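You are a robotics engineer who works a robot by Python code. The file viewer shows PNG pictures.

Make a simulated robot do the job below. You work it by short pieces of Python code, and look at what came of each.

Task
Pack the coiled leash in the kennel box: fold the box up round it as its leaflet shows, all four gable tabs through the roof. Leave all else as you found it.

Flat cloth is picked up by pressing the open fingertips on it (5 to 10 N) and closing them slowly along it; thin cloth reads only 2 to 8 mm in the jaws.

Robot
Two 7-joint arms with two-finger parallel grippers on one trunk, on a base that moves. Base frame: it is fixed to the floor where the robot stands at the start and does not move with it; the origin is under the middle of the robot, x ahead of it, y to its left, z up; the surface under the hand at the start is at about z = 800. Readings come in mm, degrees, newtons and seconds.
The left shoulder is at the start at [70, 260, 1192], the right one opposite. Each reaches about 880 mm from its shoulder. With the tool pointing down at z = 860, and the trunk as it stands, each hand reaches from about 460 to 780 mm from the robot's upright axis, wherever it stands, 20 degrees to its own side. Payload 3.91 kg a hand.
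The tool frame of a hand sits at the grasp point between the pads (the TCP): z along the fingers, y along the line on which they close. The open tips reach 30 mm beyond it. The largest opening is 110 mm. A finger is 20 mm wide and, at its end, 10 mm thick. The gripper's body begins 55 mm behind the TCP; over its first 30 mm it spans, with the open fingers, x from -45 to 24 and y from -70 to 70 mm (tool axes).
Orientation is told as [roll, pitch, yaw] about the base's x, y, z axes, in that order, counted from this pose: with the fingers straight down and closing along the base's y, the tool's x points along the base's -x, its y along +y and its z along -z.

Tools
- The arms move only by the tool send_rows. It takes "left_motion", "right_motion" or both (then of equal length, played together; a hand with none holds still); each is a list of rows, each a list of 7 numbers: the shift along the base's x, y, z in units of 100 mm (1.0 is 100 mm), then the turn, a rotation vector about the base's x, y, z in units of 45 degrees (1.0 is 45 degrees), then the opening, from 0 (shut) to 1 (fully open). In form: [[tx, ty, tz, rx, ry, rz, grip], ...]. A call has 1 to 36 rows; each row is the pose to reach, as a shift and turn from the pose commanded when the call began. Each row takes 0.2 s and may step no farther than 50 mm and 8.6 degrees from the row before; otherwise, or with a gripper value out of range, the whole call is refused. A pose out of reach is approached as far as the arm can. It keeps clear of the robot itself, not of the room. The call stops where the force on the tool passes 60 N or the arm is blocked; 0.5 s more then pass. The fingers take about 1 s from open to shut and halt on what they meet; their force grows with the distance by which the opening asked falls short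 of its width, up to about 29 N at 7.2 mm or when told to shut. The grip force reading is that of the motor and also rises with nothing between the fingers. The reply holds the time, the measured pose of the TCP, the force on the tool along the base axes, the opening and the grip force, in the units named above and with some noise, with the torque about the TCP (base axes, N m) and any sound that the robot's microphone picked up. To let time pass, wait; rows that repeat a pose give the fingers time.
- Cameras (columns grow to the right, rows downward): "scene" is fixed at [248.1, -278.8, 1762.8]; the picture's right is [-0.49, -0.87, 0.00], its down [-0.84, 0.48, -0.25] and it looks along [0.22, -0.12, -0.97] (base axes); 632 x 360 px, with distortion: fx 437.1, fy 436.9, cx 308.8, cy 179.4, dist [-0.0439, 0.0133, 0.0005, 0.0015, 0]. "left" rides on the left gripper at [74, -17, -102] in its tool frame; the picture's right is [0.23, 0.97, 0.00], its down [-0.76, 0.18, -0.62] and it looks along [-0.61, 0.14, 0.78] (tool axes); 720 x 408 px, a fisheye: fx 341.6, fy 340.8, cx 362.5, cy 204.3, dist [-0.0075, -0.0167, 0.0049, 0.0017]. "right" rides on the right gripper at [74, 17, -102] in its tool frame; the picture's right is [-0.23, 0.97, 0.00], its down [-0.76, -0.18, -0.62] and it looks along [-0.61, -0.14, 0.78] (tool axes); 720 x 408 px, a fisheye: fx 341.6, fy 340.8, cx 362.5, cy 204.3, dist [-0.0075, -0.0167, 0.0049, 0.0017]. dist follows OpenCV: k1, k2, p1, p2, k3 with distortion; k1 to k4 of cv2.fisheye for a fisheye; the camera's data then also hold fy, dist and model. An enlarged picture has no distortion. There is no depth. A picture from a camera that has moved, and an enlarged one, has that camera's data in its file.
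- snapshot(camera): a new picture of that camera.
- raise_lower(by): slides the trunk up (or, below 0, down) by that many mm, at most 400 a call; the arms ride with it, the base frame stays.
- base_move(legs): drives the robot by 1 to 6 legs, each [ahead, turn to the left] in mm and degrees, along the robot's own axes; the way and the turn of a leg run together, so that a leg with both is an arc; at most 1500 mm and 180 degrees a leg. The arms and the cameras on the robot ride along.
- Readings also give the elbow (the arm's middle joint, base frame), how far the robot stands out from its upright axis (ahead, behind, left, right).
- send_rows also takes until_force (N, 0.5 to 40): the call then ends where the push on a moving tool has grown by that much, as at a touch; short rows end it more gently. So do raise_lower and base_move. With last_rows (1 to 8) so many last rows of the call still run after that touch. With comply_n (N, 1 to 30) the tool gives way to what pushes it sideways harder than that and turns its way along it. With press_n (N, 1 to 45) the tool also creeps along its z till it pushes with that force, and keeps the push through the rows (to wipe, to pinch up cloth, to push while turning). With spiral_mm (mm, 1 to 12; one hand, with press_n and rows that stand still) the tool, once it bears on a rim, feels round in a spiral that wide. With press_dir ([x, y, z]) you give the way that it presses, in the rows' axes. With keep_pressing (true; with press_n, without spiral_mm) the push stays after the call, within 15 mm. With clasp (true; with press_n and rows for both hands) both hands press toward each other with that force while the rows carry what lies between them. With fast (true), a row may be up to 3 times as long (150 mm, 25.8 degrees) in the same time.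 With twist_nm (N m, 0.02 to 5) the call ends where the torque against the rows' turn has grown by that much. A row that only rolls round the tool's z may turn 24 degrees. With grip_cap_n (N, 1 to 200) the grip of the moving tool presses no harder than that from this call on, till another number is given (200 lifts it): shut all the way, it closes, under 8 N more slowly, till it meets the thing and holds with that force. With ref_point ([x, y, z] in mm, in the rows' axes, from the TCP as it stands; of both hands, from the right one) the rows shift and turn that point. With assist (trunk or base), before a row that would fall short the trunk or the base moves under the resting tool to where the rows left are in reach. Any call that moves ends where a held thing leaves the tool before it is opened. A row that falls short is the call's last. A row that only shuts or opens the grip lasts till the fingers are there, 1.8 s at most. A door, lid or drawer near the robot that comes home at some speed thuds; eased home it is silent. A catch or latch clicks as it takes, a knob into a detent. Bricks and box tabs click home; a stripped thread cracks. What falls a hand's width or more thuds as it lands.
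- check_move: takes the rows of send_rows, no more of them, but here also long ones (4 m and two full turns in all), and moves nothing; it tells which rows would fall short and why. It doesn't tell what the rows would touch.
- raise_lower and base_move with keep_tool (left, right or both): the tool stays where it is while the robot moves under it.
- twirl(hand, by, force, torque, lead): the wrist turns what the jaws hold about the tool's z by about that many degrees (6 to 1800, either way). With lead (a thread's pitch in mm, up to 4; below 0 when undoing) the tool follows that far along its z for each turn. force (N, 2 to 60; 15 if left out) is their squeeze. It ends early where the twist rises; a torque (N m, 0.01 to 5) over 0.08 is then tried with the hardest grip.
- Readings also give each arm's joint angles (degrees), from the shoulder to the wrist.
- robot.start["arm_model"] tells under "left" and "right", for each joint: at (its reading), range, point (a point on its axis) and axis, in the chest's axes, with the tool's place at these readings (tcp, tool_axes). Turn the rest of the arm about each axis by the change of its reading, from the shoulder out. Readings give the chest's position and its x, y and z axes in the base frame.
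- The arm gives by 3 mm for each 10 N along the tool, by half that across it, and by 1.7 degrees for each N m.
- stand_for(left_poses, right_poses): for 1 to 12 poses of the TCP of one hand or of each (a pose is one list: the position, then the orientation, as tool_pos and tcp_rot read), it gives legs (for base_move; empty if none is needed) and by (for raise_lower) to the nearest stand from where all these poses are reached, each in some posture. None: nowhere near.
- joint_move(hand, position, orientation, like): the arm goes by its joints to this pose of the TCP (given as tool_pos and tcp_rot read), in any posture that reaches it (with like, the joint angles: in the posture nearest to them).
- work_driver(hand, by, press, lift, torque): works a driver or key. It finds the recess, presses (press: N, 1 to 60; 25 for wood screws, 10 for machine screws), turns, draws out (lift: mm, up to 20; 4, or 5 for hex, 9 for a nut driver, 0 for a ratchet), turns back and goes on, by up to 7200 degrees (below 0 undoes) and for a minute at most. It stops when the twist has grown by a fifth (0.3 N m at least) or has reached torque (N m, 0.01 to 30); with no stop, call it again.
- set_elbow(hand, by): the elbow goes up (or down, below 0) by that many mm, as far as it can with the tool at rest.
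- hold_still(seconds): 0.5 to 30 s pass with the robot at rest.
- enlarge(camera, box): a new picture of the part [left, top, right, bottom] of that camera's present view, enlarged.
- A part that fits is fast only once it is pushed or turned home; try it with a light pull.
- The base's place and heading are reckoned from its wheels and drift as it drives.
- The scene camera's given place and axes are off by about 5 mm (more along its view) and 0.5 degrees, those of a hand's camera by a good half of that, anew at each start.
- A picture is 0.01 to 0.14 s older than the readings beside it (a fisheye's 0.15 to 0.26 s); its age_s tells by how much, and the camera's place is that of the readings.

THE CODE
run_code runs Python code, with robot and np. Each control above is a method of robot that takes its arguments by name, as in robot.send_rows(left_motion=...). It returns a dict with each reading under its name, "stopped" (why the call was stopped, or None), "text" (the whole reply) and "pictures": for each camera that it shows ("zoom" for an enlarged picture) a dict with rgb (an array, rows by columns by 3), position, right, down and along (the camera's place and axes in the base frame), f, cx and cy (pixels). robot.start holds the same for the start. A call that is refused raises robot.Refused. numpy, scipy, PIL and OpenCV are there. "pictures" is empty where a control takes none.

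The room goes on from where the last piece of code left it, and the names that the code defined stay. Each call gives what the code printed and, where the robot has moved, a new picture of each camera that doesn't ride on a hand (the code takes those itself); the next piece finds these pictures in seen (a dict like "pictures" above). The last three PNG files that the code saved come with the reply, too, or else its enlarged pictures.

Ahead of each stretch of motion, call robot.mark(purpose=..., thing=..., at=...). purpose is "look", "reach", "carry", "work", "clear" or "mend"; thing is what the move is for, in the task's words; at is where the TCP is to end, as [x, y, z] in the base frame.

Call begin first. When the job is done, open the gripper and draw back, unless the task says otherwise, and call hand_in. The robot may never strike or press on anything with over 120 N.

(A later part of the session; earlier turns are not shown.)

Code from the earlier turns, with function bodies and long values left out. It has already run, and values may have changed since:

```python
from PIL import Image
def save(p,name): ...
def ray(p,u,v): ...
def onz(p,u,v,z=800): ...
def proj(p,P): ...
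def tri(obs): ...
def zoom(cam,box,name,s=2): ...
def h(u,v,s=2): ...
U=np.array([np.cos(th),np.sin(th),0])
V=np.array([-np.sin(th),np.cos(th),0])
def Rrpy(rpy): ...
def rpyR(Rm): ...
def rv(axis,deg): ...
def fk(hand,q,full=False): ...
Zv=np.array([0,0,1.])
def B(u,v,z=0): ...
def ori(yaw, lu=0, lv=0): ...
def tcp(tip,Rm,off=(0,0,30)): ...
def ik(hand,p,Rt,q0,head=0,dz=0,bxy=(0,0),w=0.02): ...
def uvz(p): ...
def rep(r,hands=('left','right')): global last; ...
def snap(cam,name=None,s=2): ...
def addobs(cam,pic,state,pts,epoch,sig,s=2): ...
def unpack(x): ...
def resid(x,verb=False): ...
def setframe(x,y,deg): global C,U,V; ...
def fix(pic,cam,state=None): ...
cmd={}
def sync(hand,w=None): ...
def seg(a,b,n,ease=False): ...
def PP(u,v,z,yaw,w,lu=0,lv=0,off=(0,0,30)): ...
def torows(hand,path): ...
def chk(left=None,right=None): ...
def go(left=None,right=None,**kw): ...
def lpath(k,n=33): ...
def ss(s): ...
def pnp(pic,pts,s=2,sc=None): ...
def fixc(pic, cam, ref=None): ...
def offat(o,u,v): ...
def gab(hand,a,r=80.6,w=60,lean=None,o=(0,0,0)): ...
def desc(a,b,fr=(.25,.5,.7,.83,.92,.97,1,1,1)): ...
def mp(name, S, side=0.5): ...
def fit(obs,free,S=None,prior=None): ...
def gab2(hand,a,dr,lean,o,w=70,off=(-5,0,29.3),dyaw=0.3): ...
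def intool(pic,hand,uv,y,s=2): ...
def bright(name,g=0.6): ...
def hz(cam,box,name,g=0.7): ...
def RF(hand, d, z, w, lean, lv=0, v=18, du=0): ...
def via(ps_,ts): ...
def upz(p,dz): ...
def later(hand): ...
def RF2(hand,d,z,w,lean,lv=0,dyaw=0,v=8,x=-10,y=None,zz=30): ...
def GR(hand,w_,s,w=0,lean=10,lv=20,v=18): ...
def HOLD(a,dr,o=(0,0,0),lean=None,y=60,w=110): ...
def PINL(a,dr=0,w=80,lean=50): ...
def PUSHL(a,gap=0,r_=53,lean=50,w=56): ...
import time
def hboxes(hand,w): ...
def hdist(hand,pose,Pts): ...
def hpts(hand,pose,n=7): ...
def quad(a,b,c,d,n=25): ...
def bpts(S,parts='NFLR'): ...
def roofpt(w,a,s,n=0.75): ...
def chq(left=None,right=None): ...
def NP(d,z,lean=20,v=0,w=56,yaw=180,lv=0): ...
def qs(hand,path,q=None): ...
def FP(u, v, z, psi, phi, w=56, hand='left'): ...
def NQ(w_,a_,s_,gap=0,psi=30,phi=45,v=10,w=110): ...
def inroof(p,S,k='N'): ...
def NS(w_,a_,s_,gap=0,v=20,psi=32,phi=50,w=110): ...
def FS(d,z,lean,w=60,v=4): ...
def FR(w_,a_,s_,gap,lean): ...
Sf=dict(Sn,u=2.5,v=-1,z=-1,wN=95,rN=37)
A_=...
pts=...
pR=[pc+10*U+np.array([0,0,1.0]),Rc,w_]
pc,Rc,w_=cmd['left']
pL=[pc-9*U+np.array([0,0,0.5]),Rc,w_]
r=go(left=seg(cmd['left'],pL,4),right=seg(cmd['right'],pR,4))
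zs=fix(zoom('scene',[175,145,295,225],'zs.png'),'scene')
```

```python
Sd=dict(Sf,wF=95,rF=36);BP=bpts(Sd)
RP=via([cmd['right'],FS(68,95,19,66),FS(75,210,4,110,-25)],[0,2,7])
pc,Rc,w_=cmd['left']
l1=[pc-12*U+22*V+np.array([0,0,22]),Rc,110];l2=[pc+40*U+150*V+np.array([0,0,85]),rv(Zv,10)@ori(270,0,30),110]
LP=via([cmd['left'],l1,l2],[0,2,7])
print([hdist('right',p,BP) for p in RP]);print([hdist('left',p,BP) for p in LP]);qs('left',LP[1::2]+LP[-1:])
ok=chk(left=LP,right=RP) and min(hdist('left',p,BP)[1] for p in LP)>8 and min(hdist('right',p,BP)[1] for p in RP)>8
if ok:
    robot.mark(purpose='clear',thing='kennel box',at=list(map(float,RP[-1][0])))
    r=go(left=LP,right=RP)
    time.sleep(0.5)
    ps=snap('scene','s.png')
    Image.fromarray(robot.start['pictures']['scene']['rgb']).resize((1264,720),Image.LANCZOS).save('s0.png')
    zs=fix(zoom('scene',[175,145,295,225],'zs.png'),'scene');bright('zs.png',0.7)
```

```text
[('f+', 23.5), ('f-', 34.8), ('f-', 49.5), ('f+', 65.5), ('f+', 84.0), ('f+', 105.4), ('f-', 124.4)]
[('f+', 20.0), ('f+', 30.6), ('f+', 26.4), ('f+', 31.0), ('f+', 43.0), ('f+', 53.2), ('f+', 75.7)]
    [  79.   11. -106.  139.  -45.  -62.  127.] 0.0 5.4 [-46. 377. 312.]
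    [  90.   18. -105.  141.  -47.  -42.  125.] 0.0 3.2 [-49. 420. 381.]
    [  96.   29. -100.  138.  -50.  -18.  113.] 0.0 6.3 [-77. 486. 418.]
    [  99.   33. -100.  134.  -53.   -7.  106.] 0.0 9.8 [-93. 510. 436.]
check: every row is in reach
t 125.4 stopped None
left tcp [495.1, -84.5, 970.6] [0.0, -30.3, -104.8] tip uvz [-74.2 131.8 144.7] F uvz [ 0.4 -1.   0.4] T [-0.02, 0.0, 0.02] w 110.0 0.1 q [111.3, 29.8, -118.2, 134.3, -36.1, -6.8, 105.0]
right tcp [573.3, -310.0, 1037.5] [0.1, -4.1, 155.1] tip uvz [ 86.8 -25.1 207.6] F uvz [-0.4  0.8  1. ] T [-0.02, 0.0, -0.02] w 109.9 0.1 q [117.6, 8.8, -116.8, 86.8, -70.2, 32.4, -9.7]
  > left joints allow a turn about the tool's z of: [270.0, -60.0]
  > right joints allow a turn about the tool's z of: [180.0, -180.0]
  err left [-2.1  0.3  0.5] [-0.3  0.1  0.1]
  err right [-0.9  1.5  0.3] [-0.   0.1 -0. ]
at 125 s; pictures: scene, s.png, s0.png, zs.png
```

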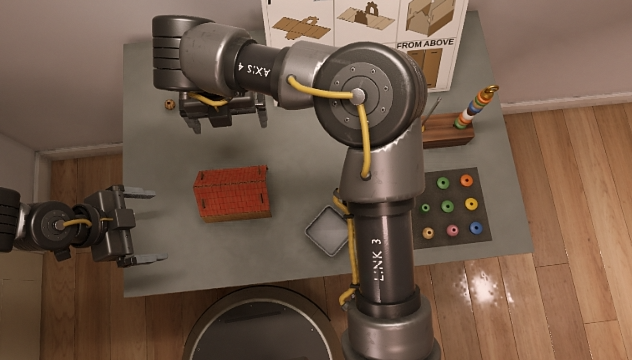

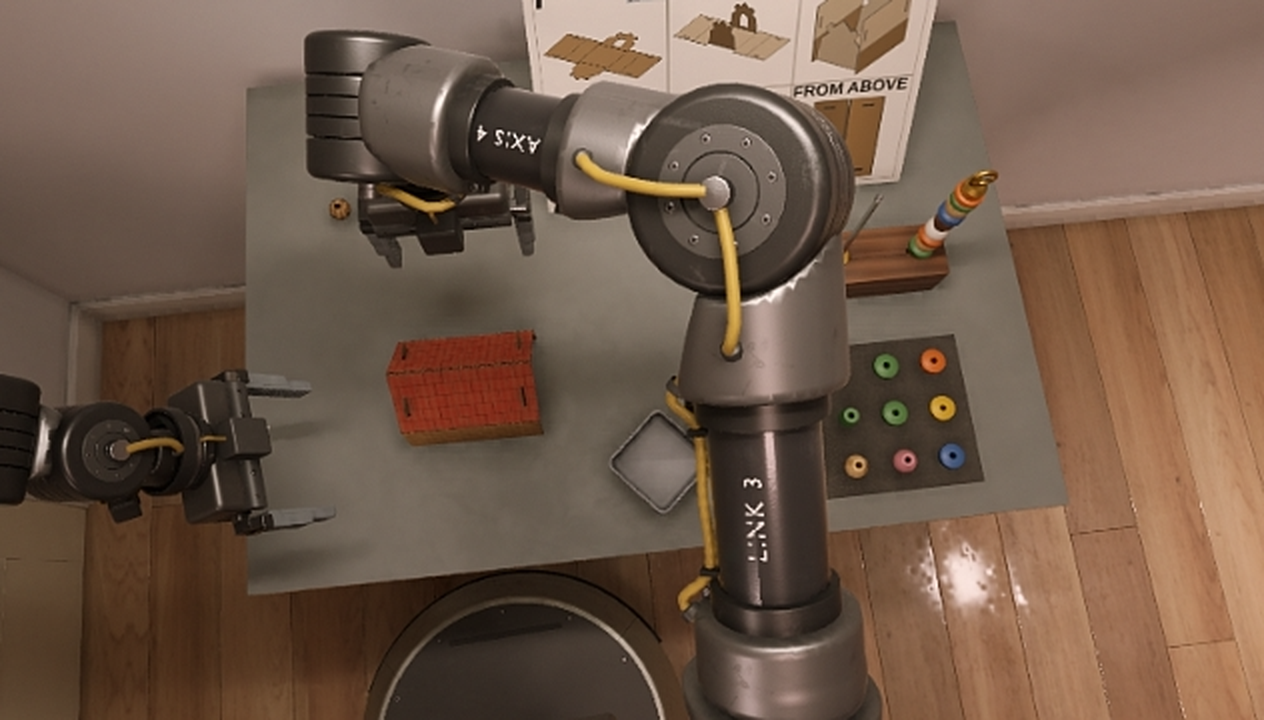

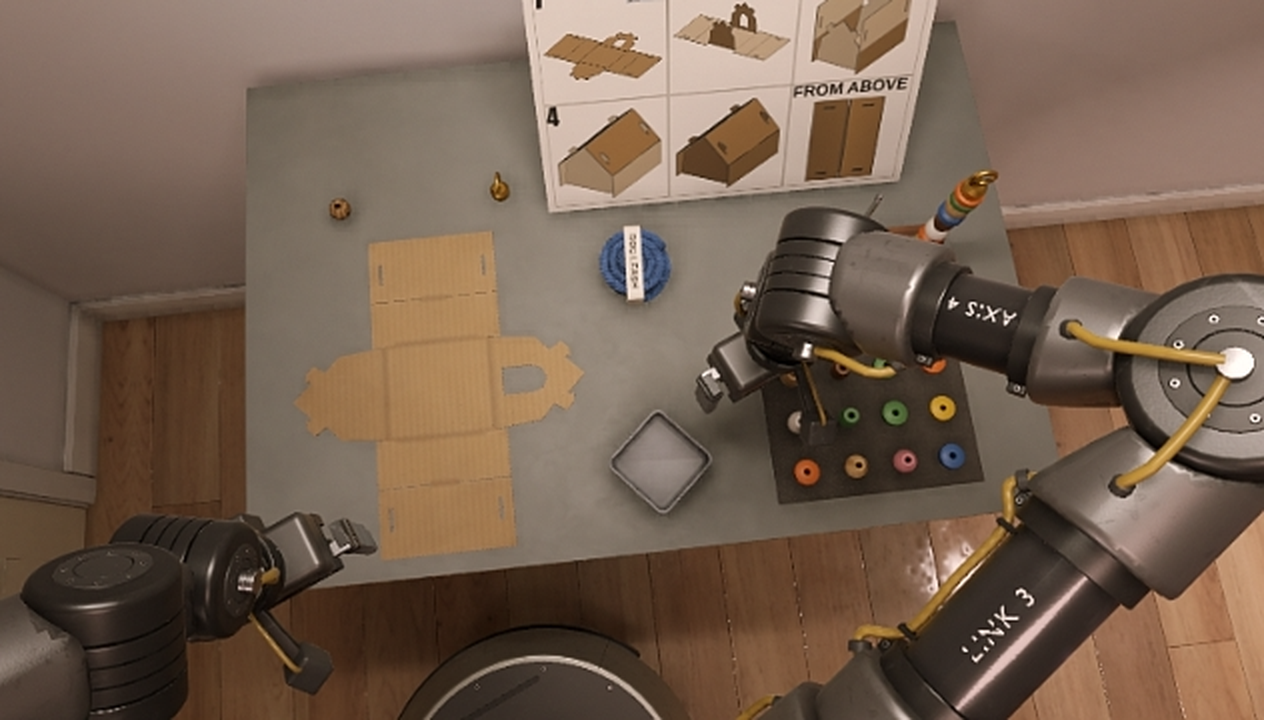

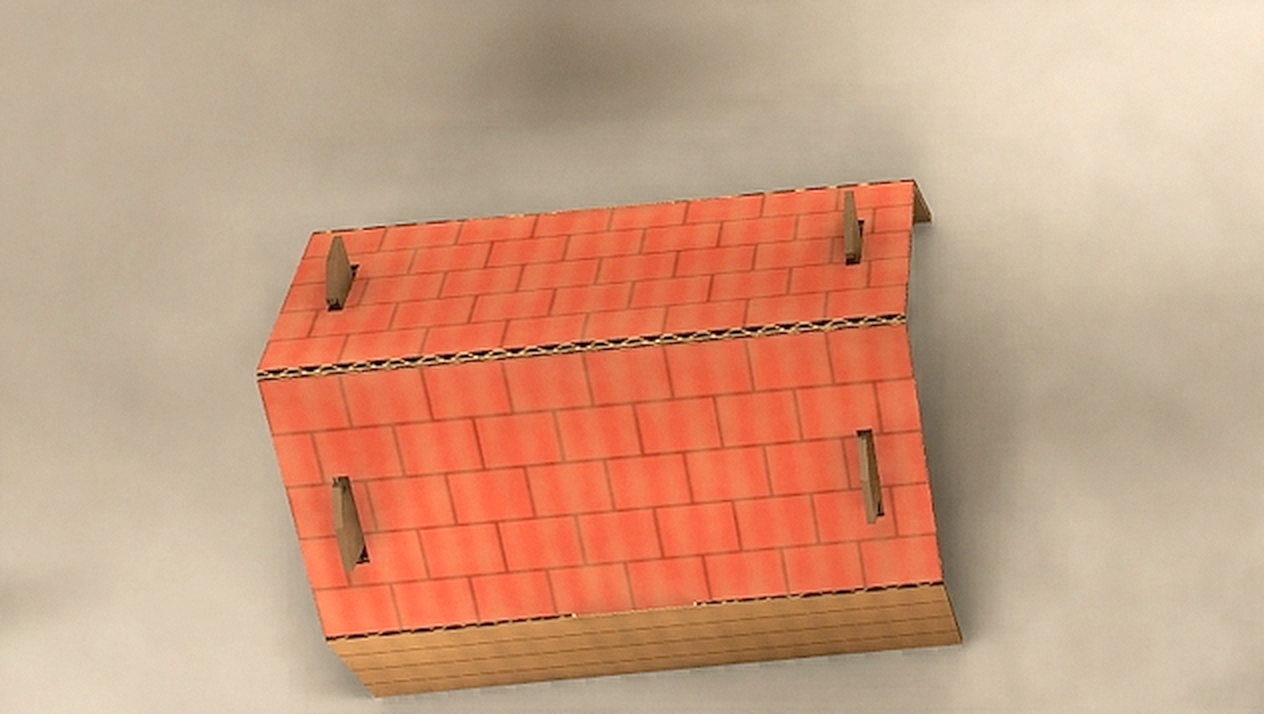

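```python
pr=fixc(snap('right','r.png'),'right');bright('r.png',0.7)
pl=fixc(snap('left','l.png'),'left');bright('l.png',0.7)
bell=onz(fix(robot.start['pictures']['scene'],'scene'),250,95.5,808);print(uvz(bell),proj(pr,bell)*2,proj(pl,bell)*2)
```

```text
[238.9 -41.9   8. ] [[ 678.7 -222.9]] [[1056.   381.2]]
at 125 s; pictures: r.png, l.png
```

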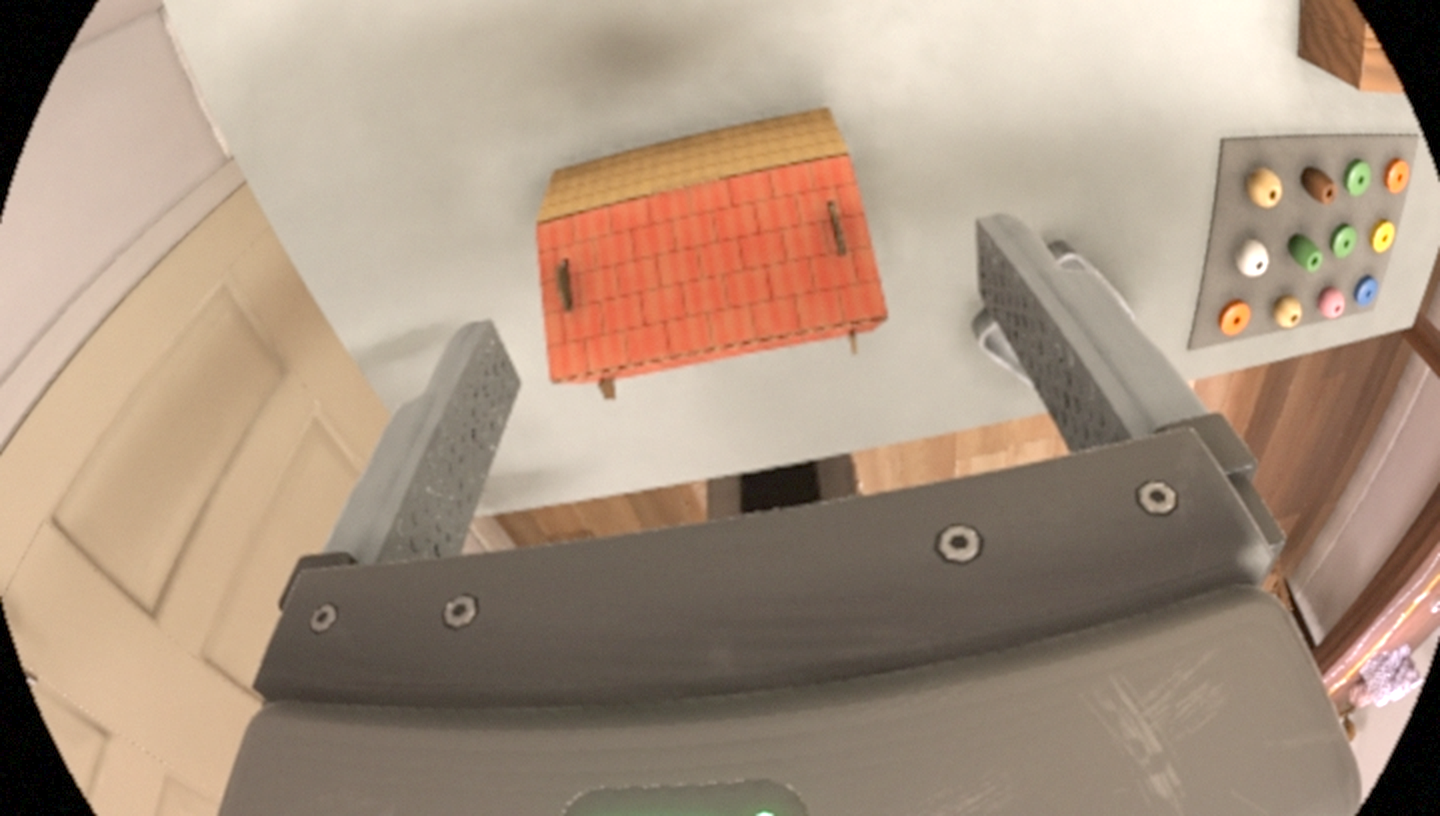

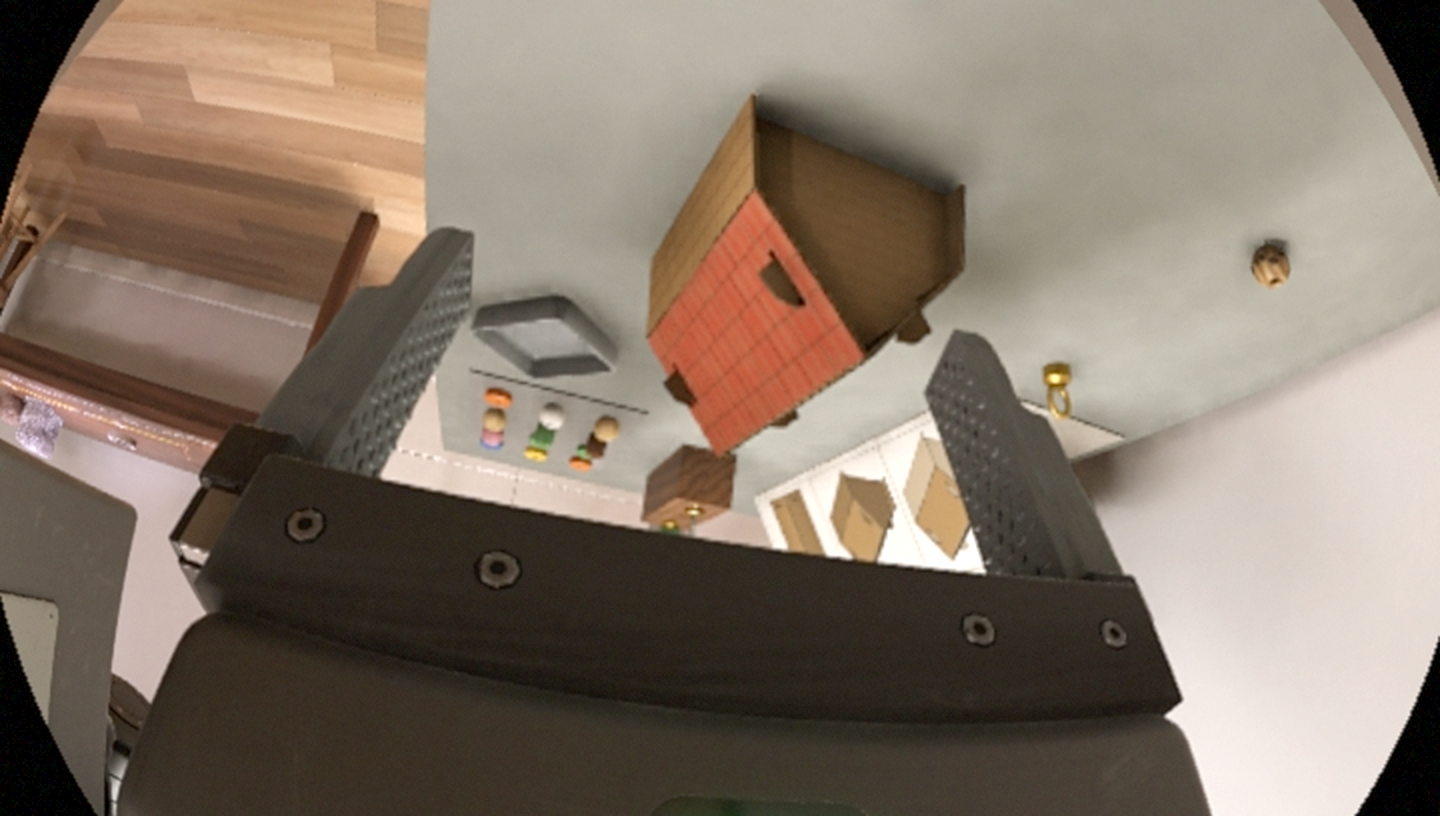

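Request:
hand_in()

```text
Handed in.
```

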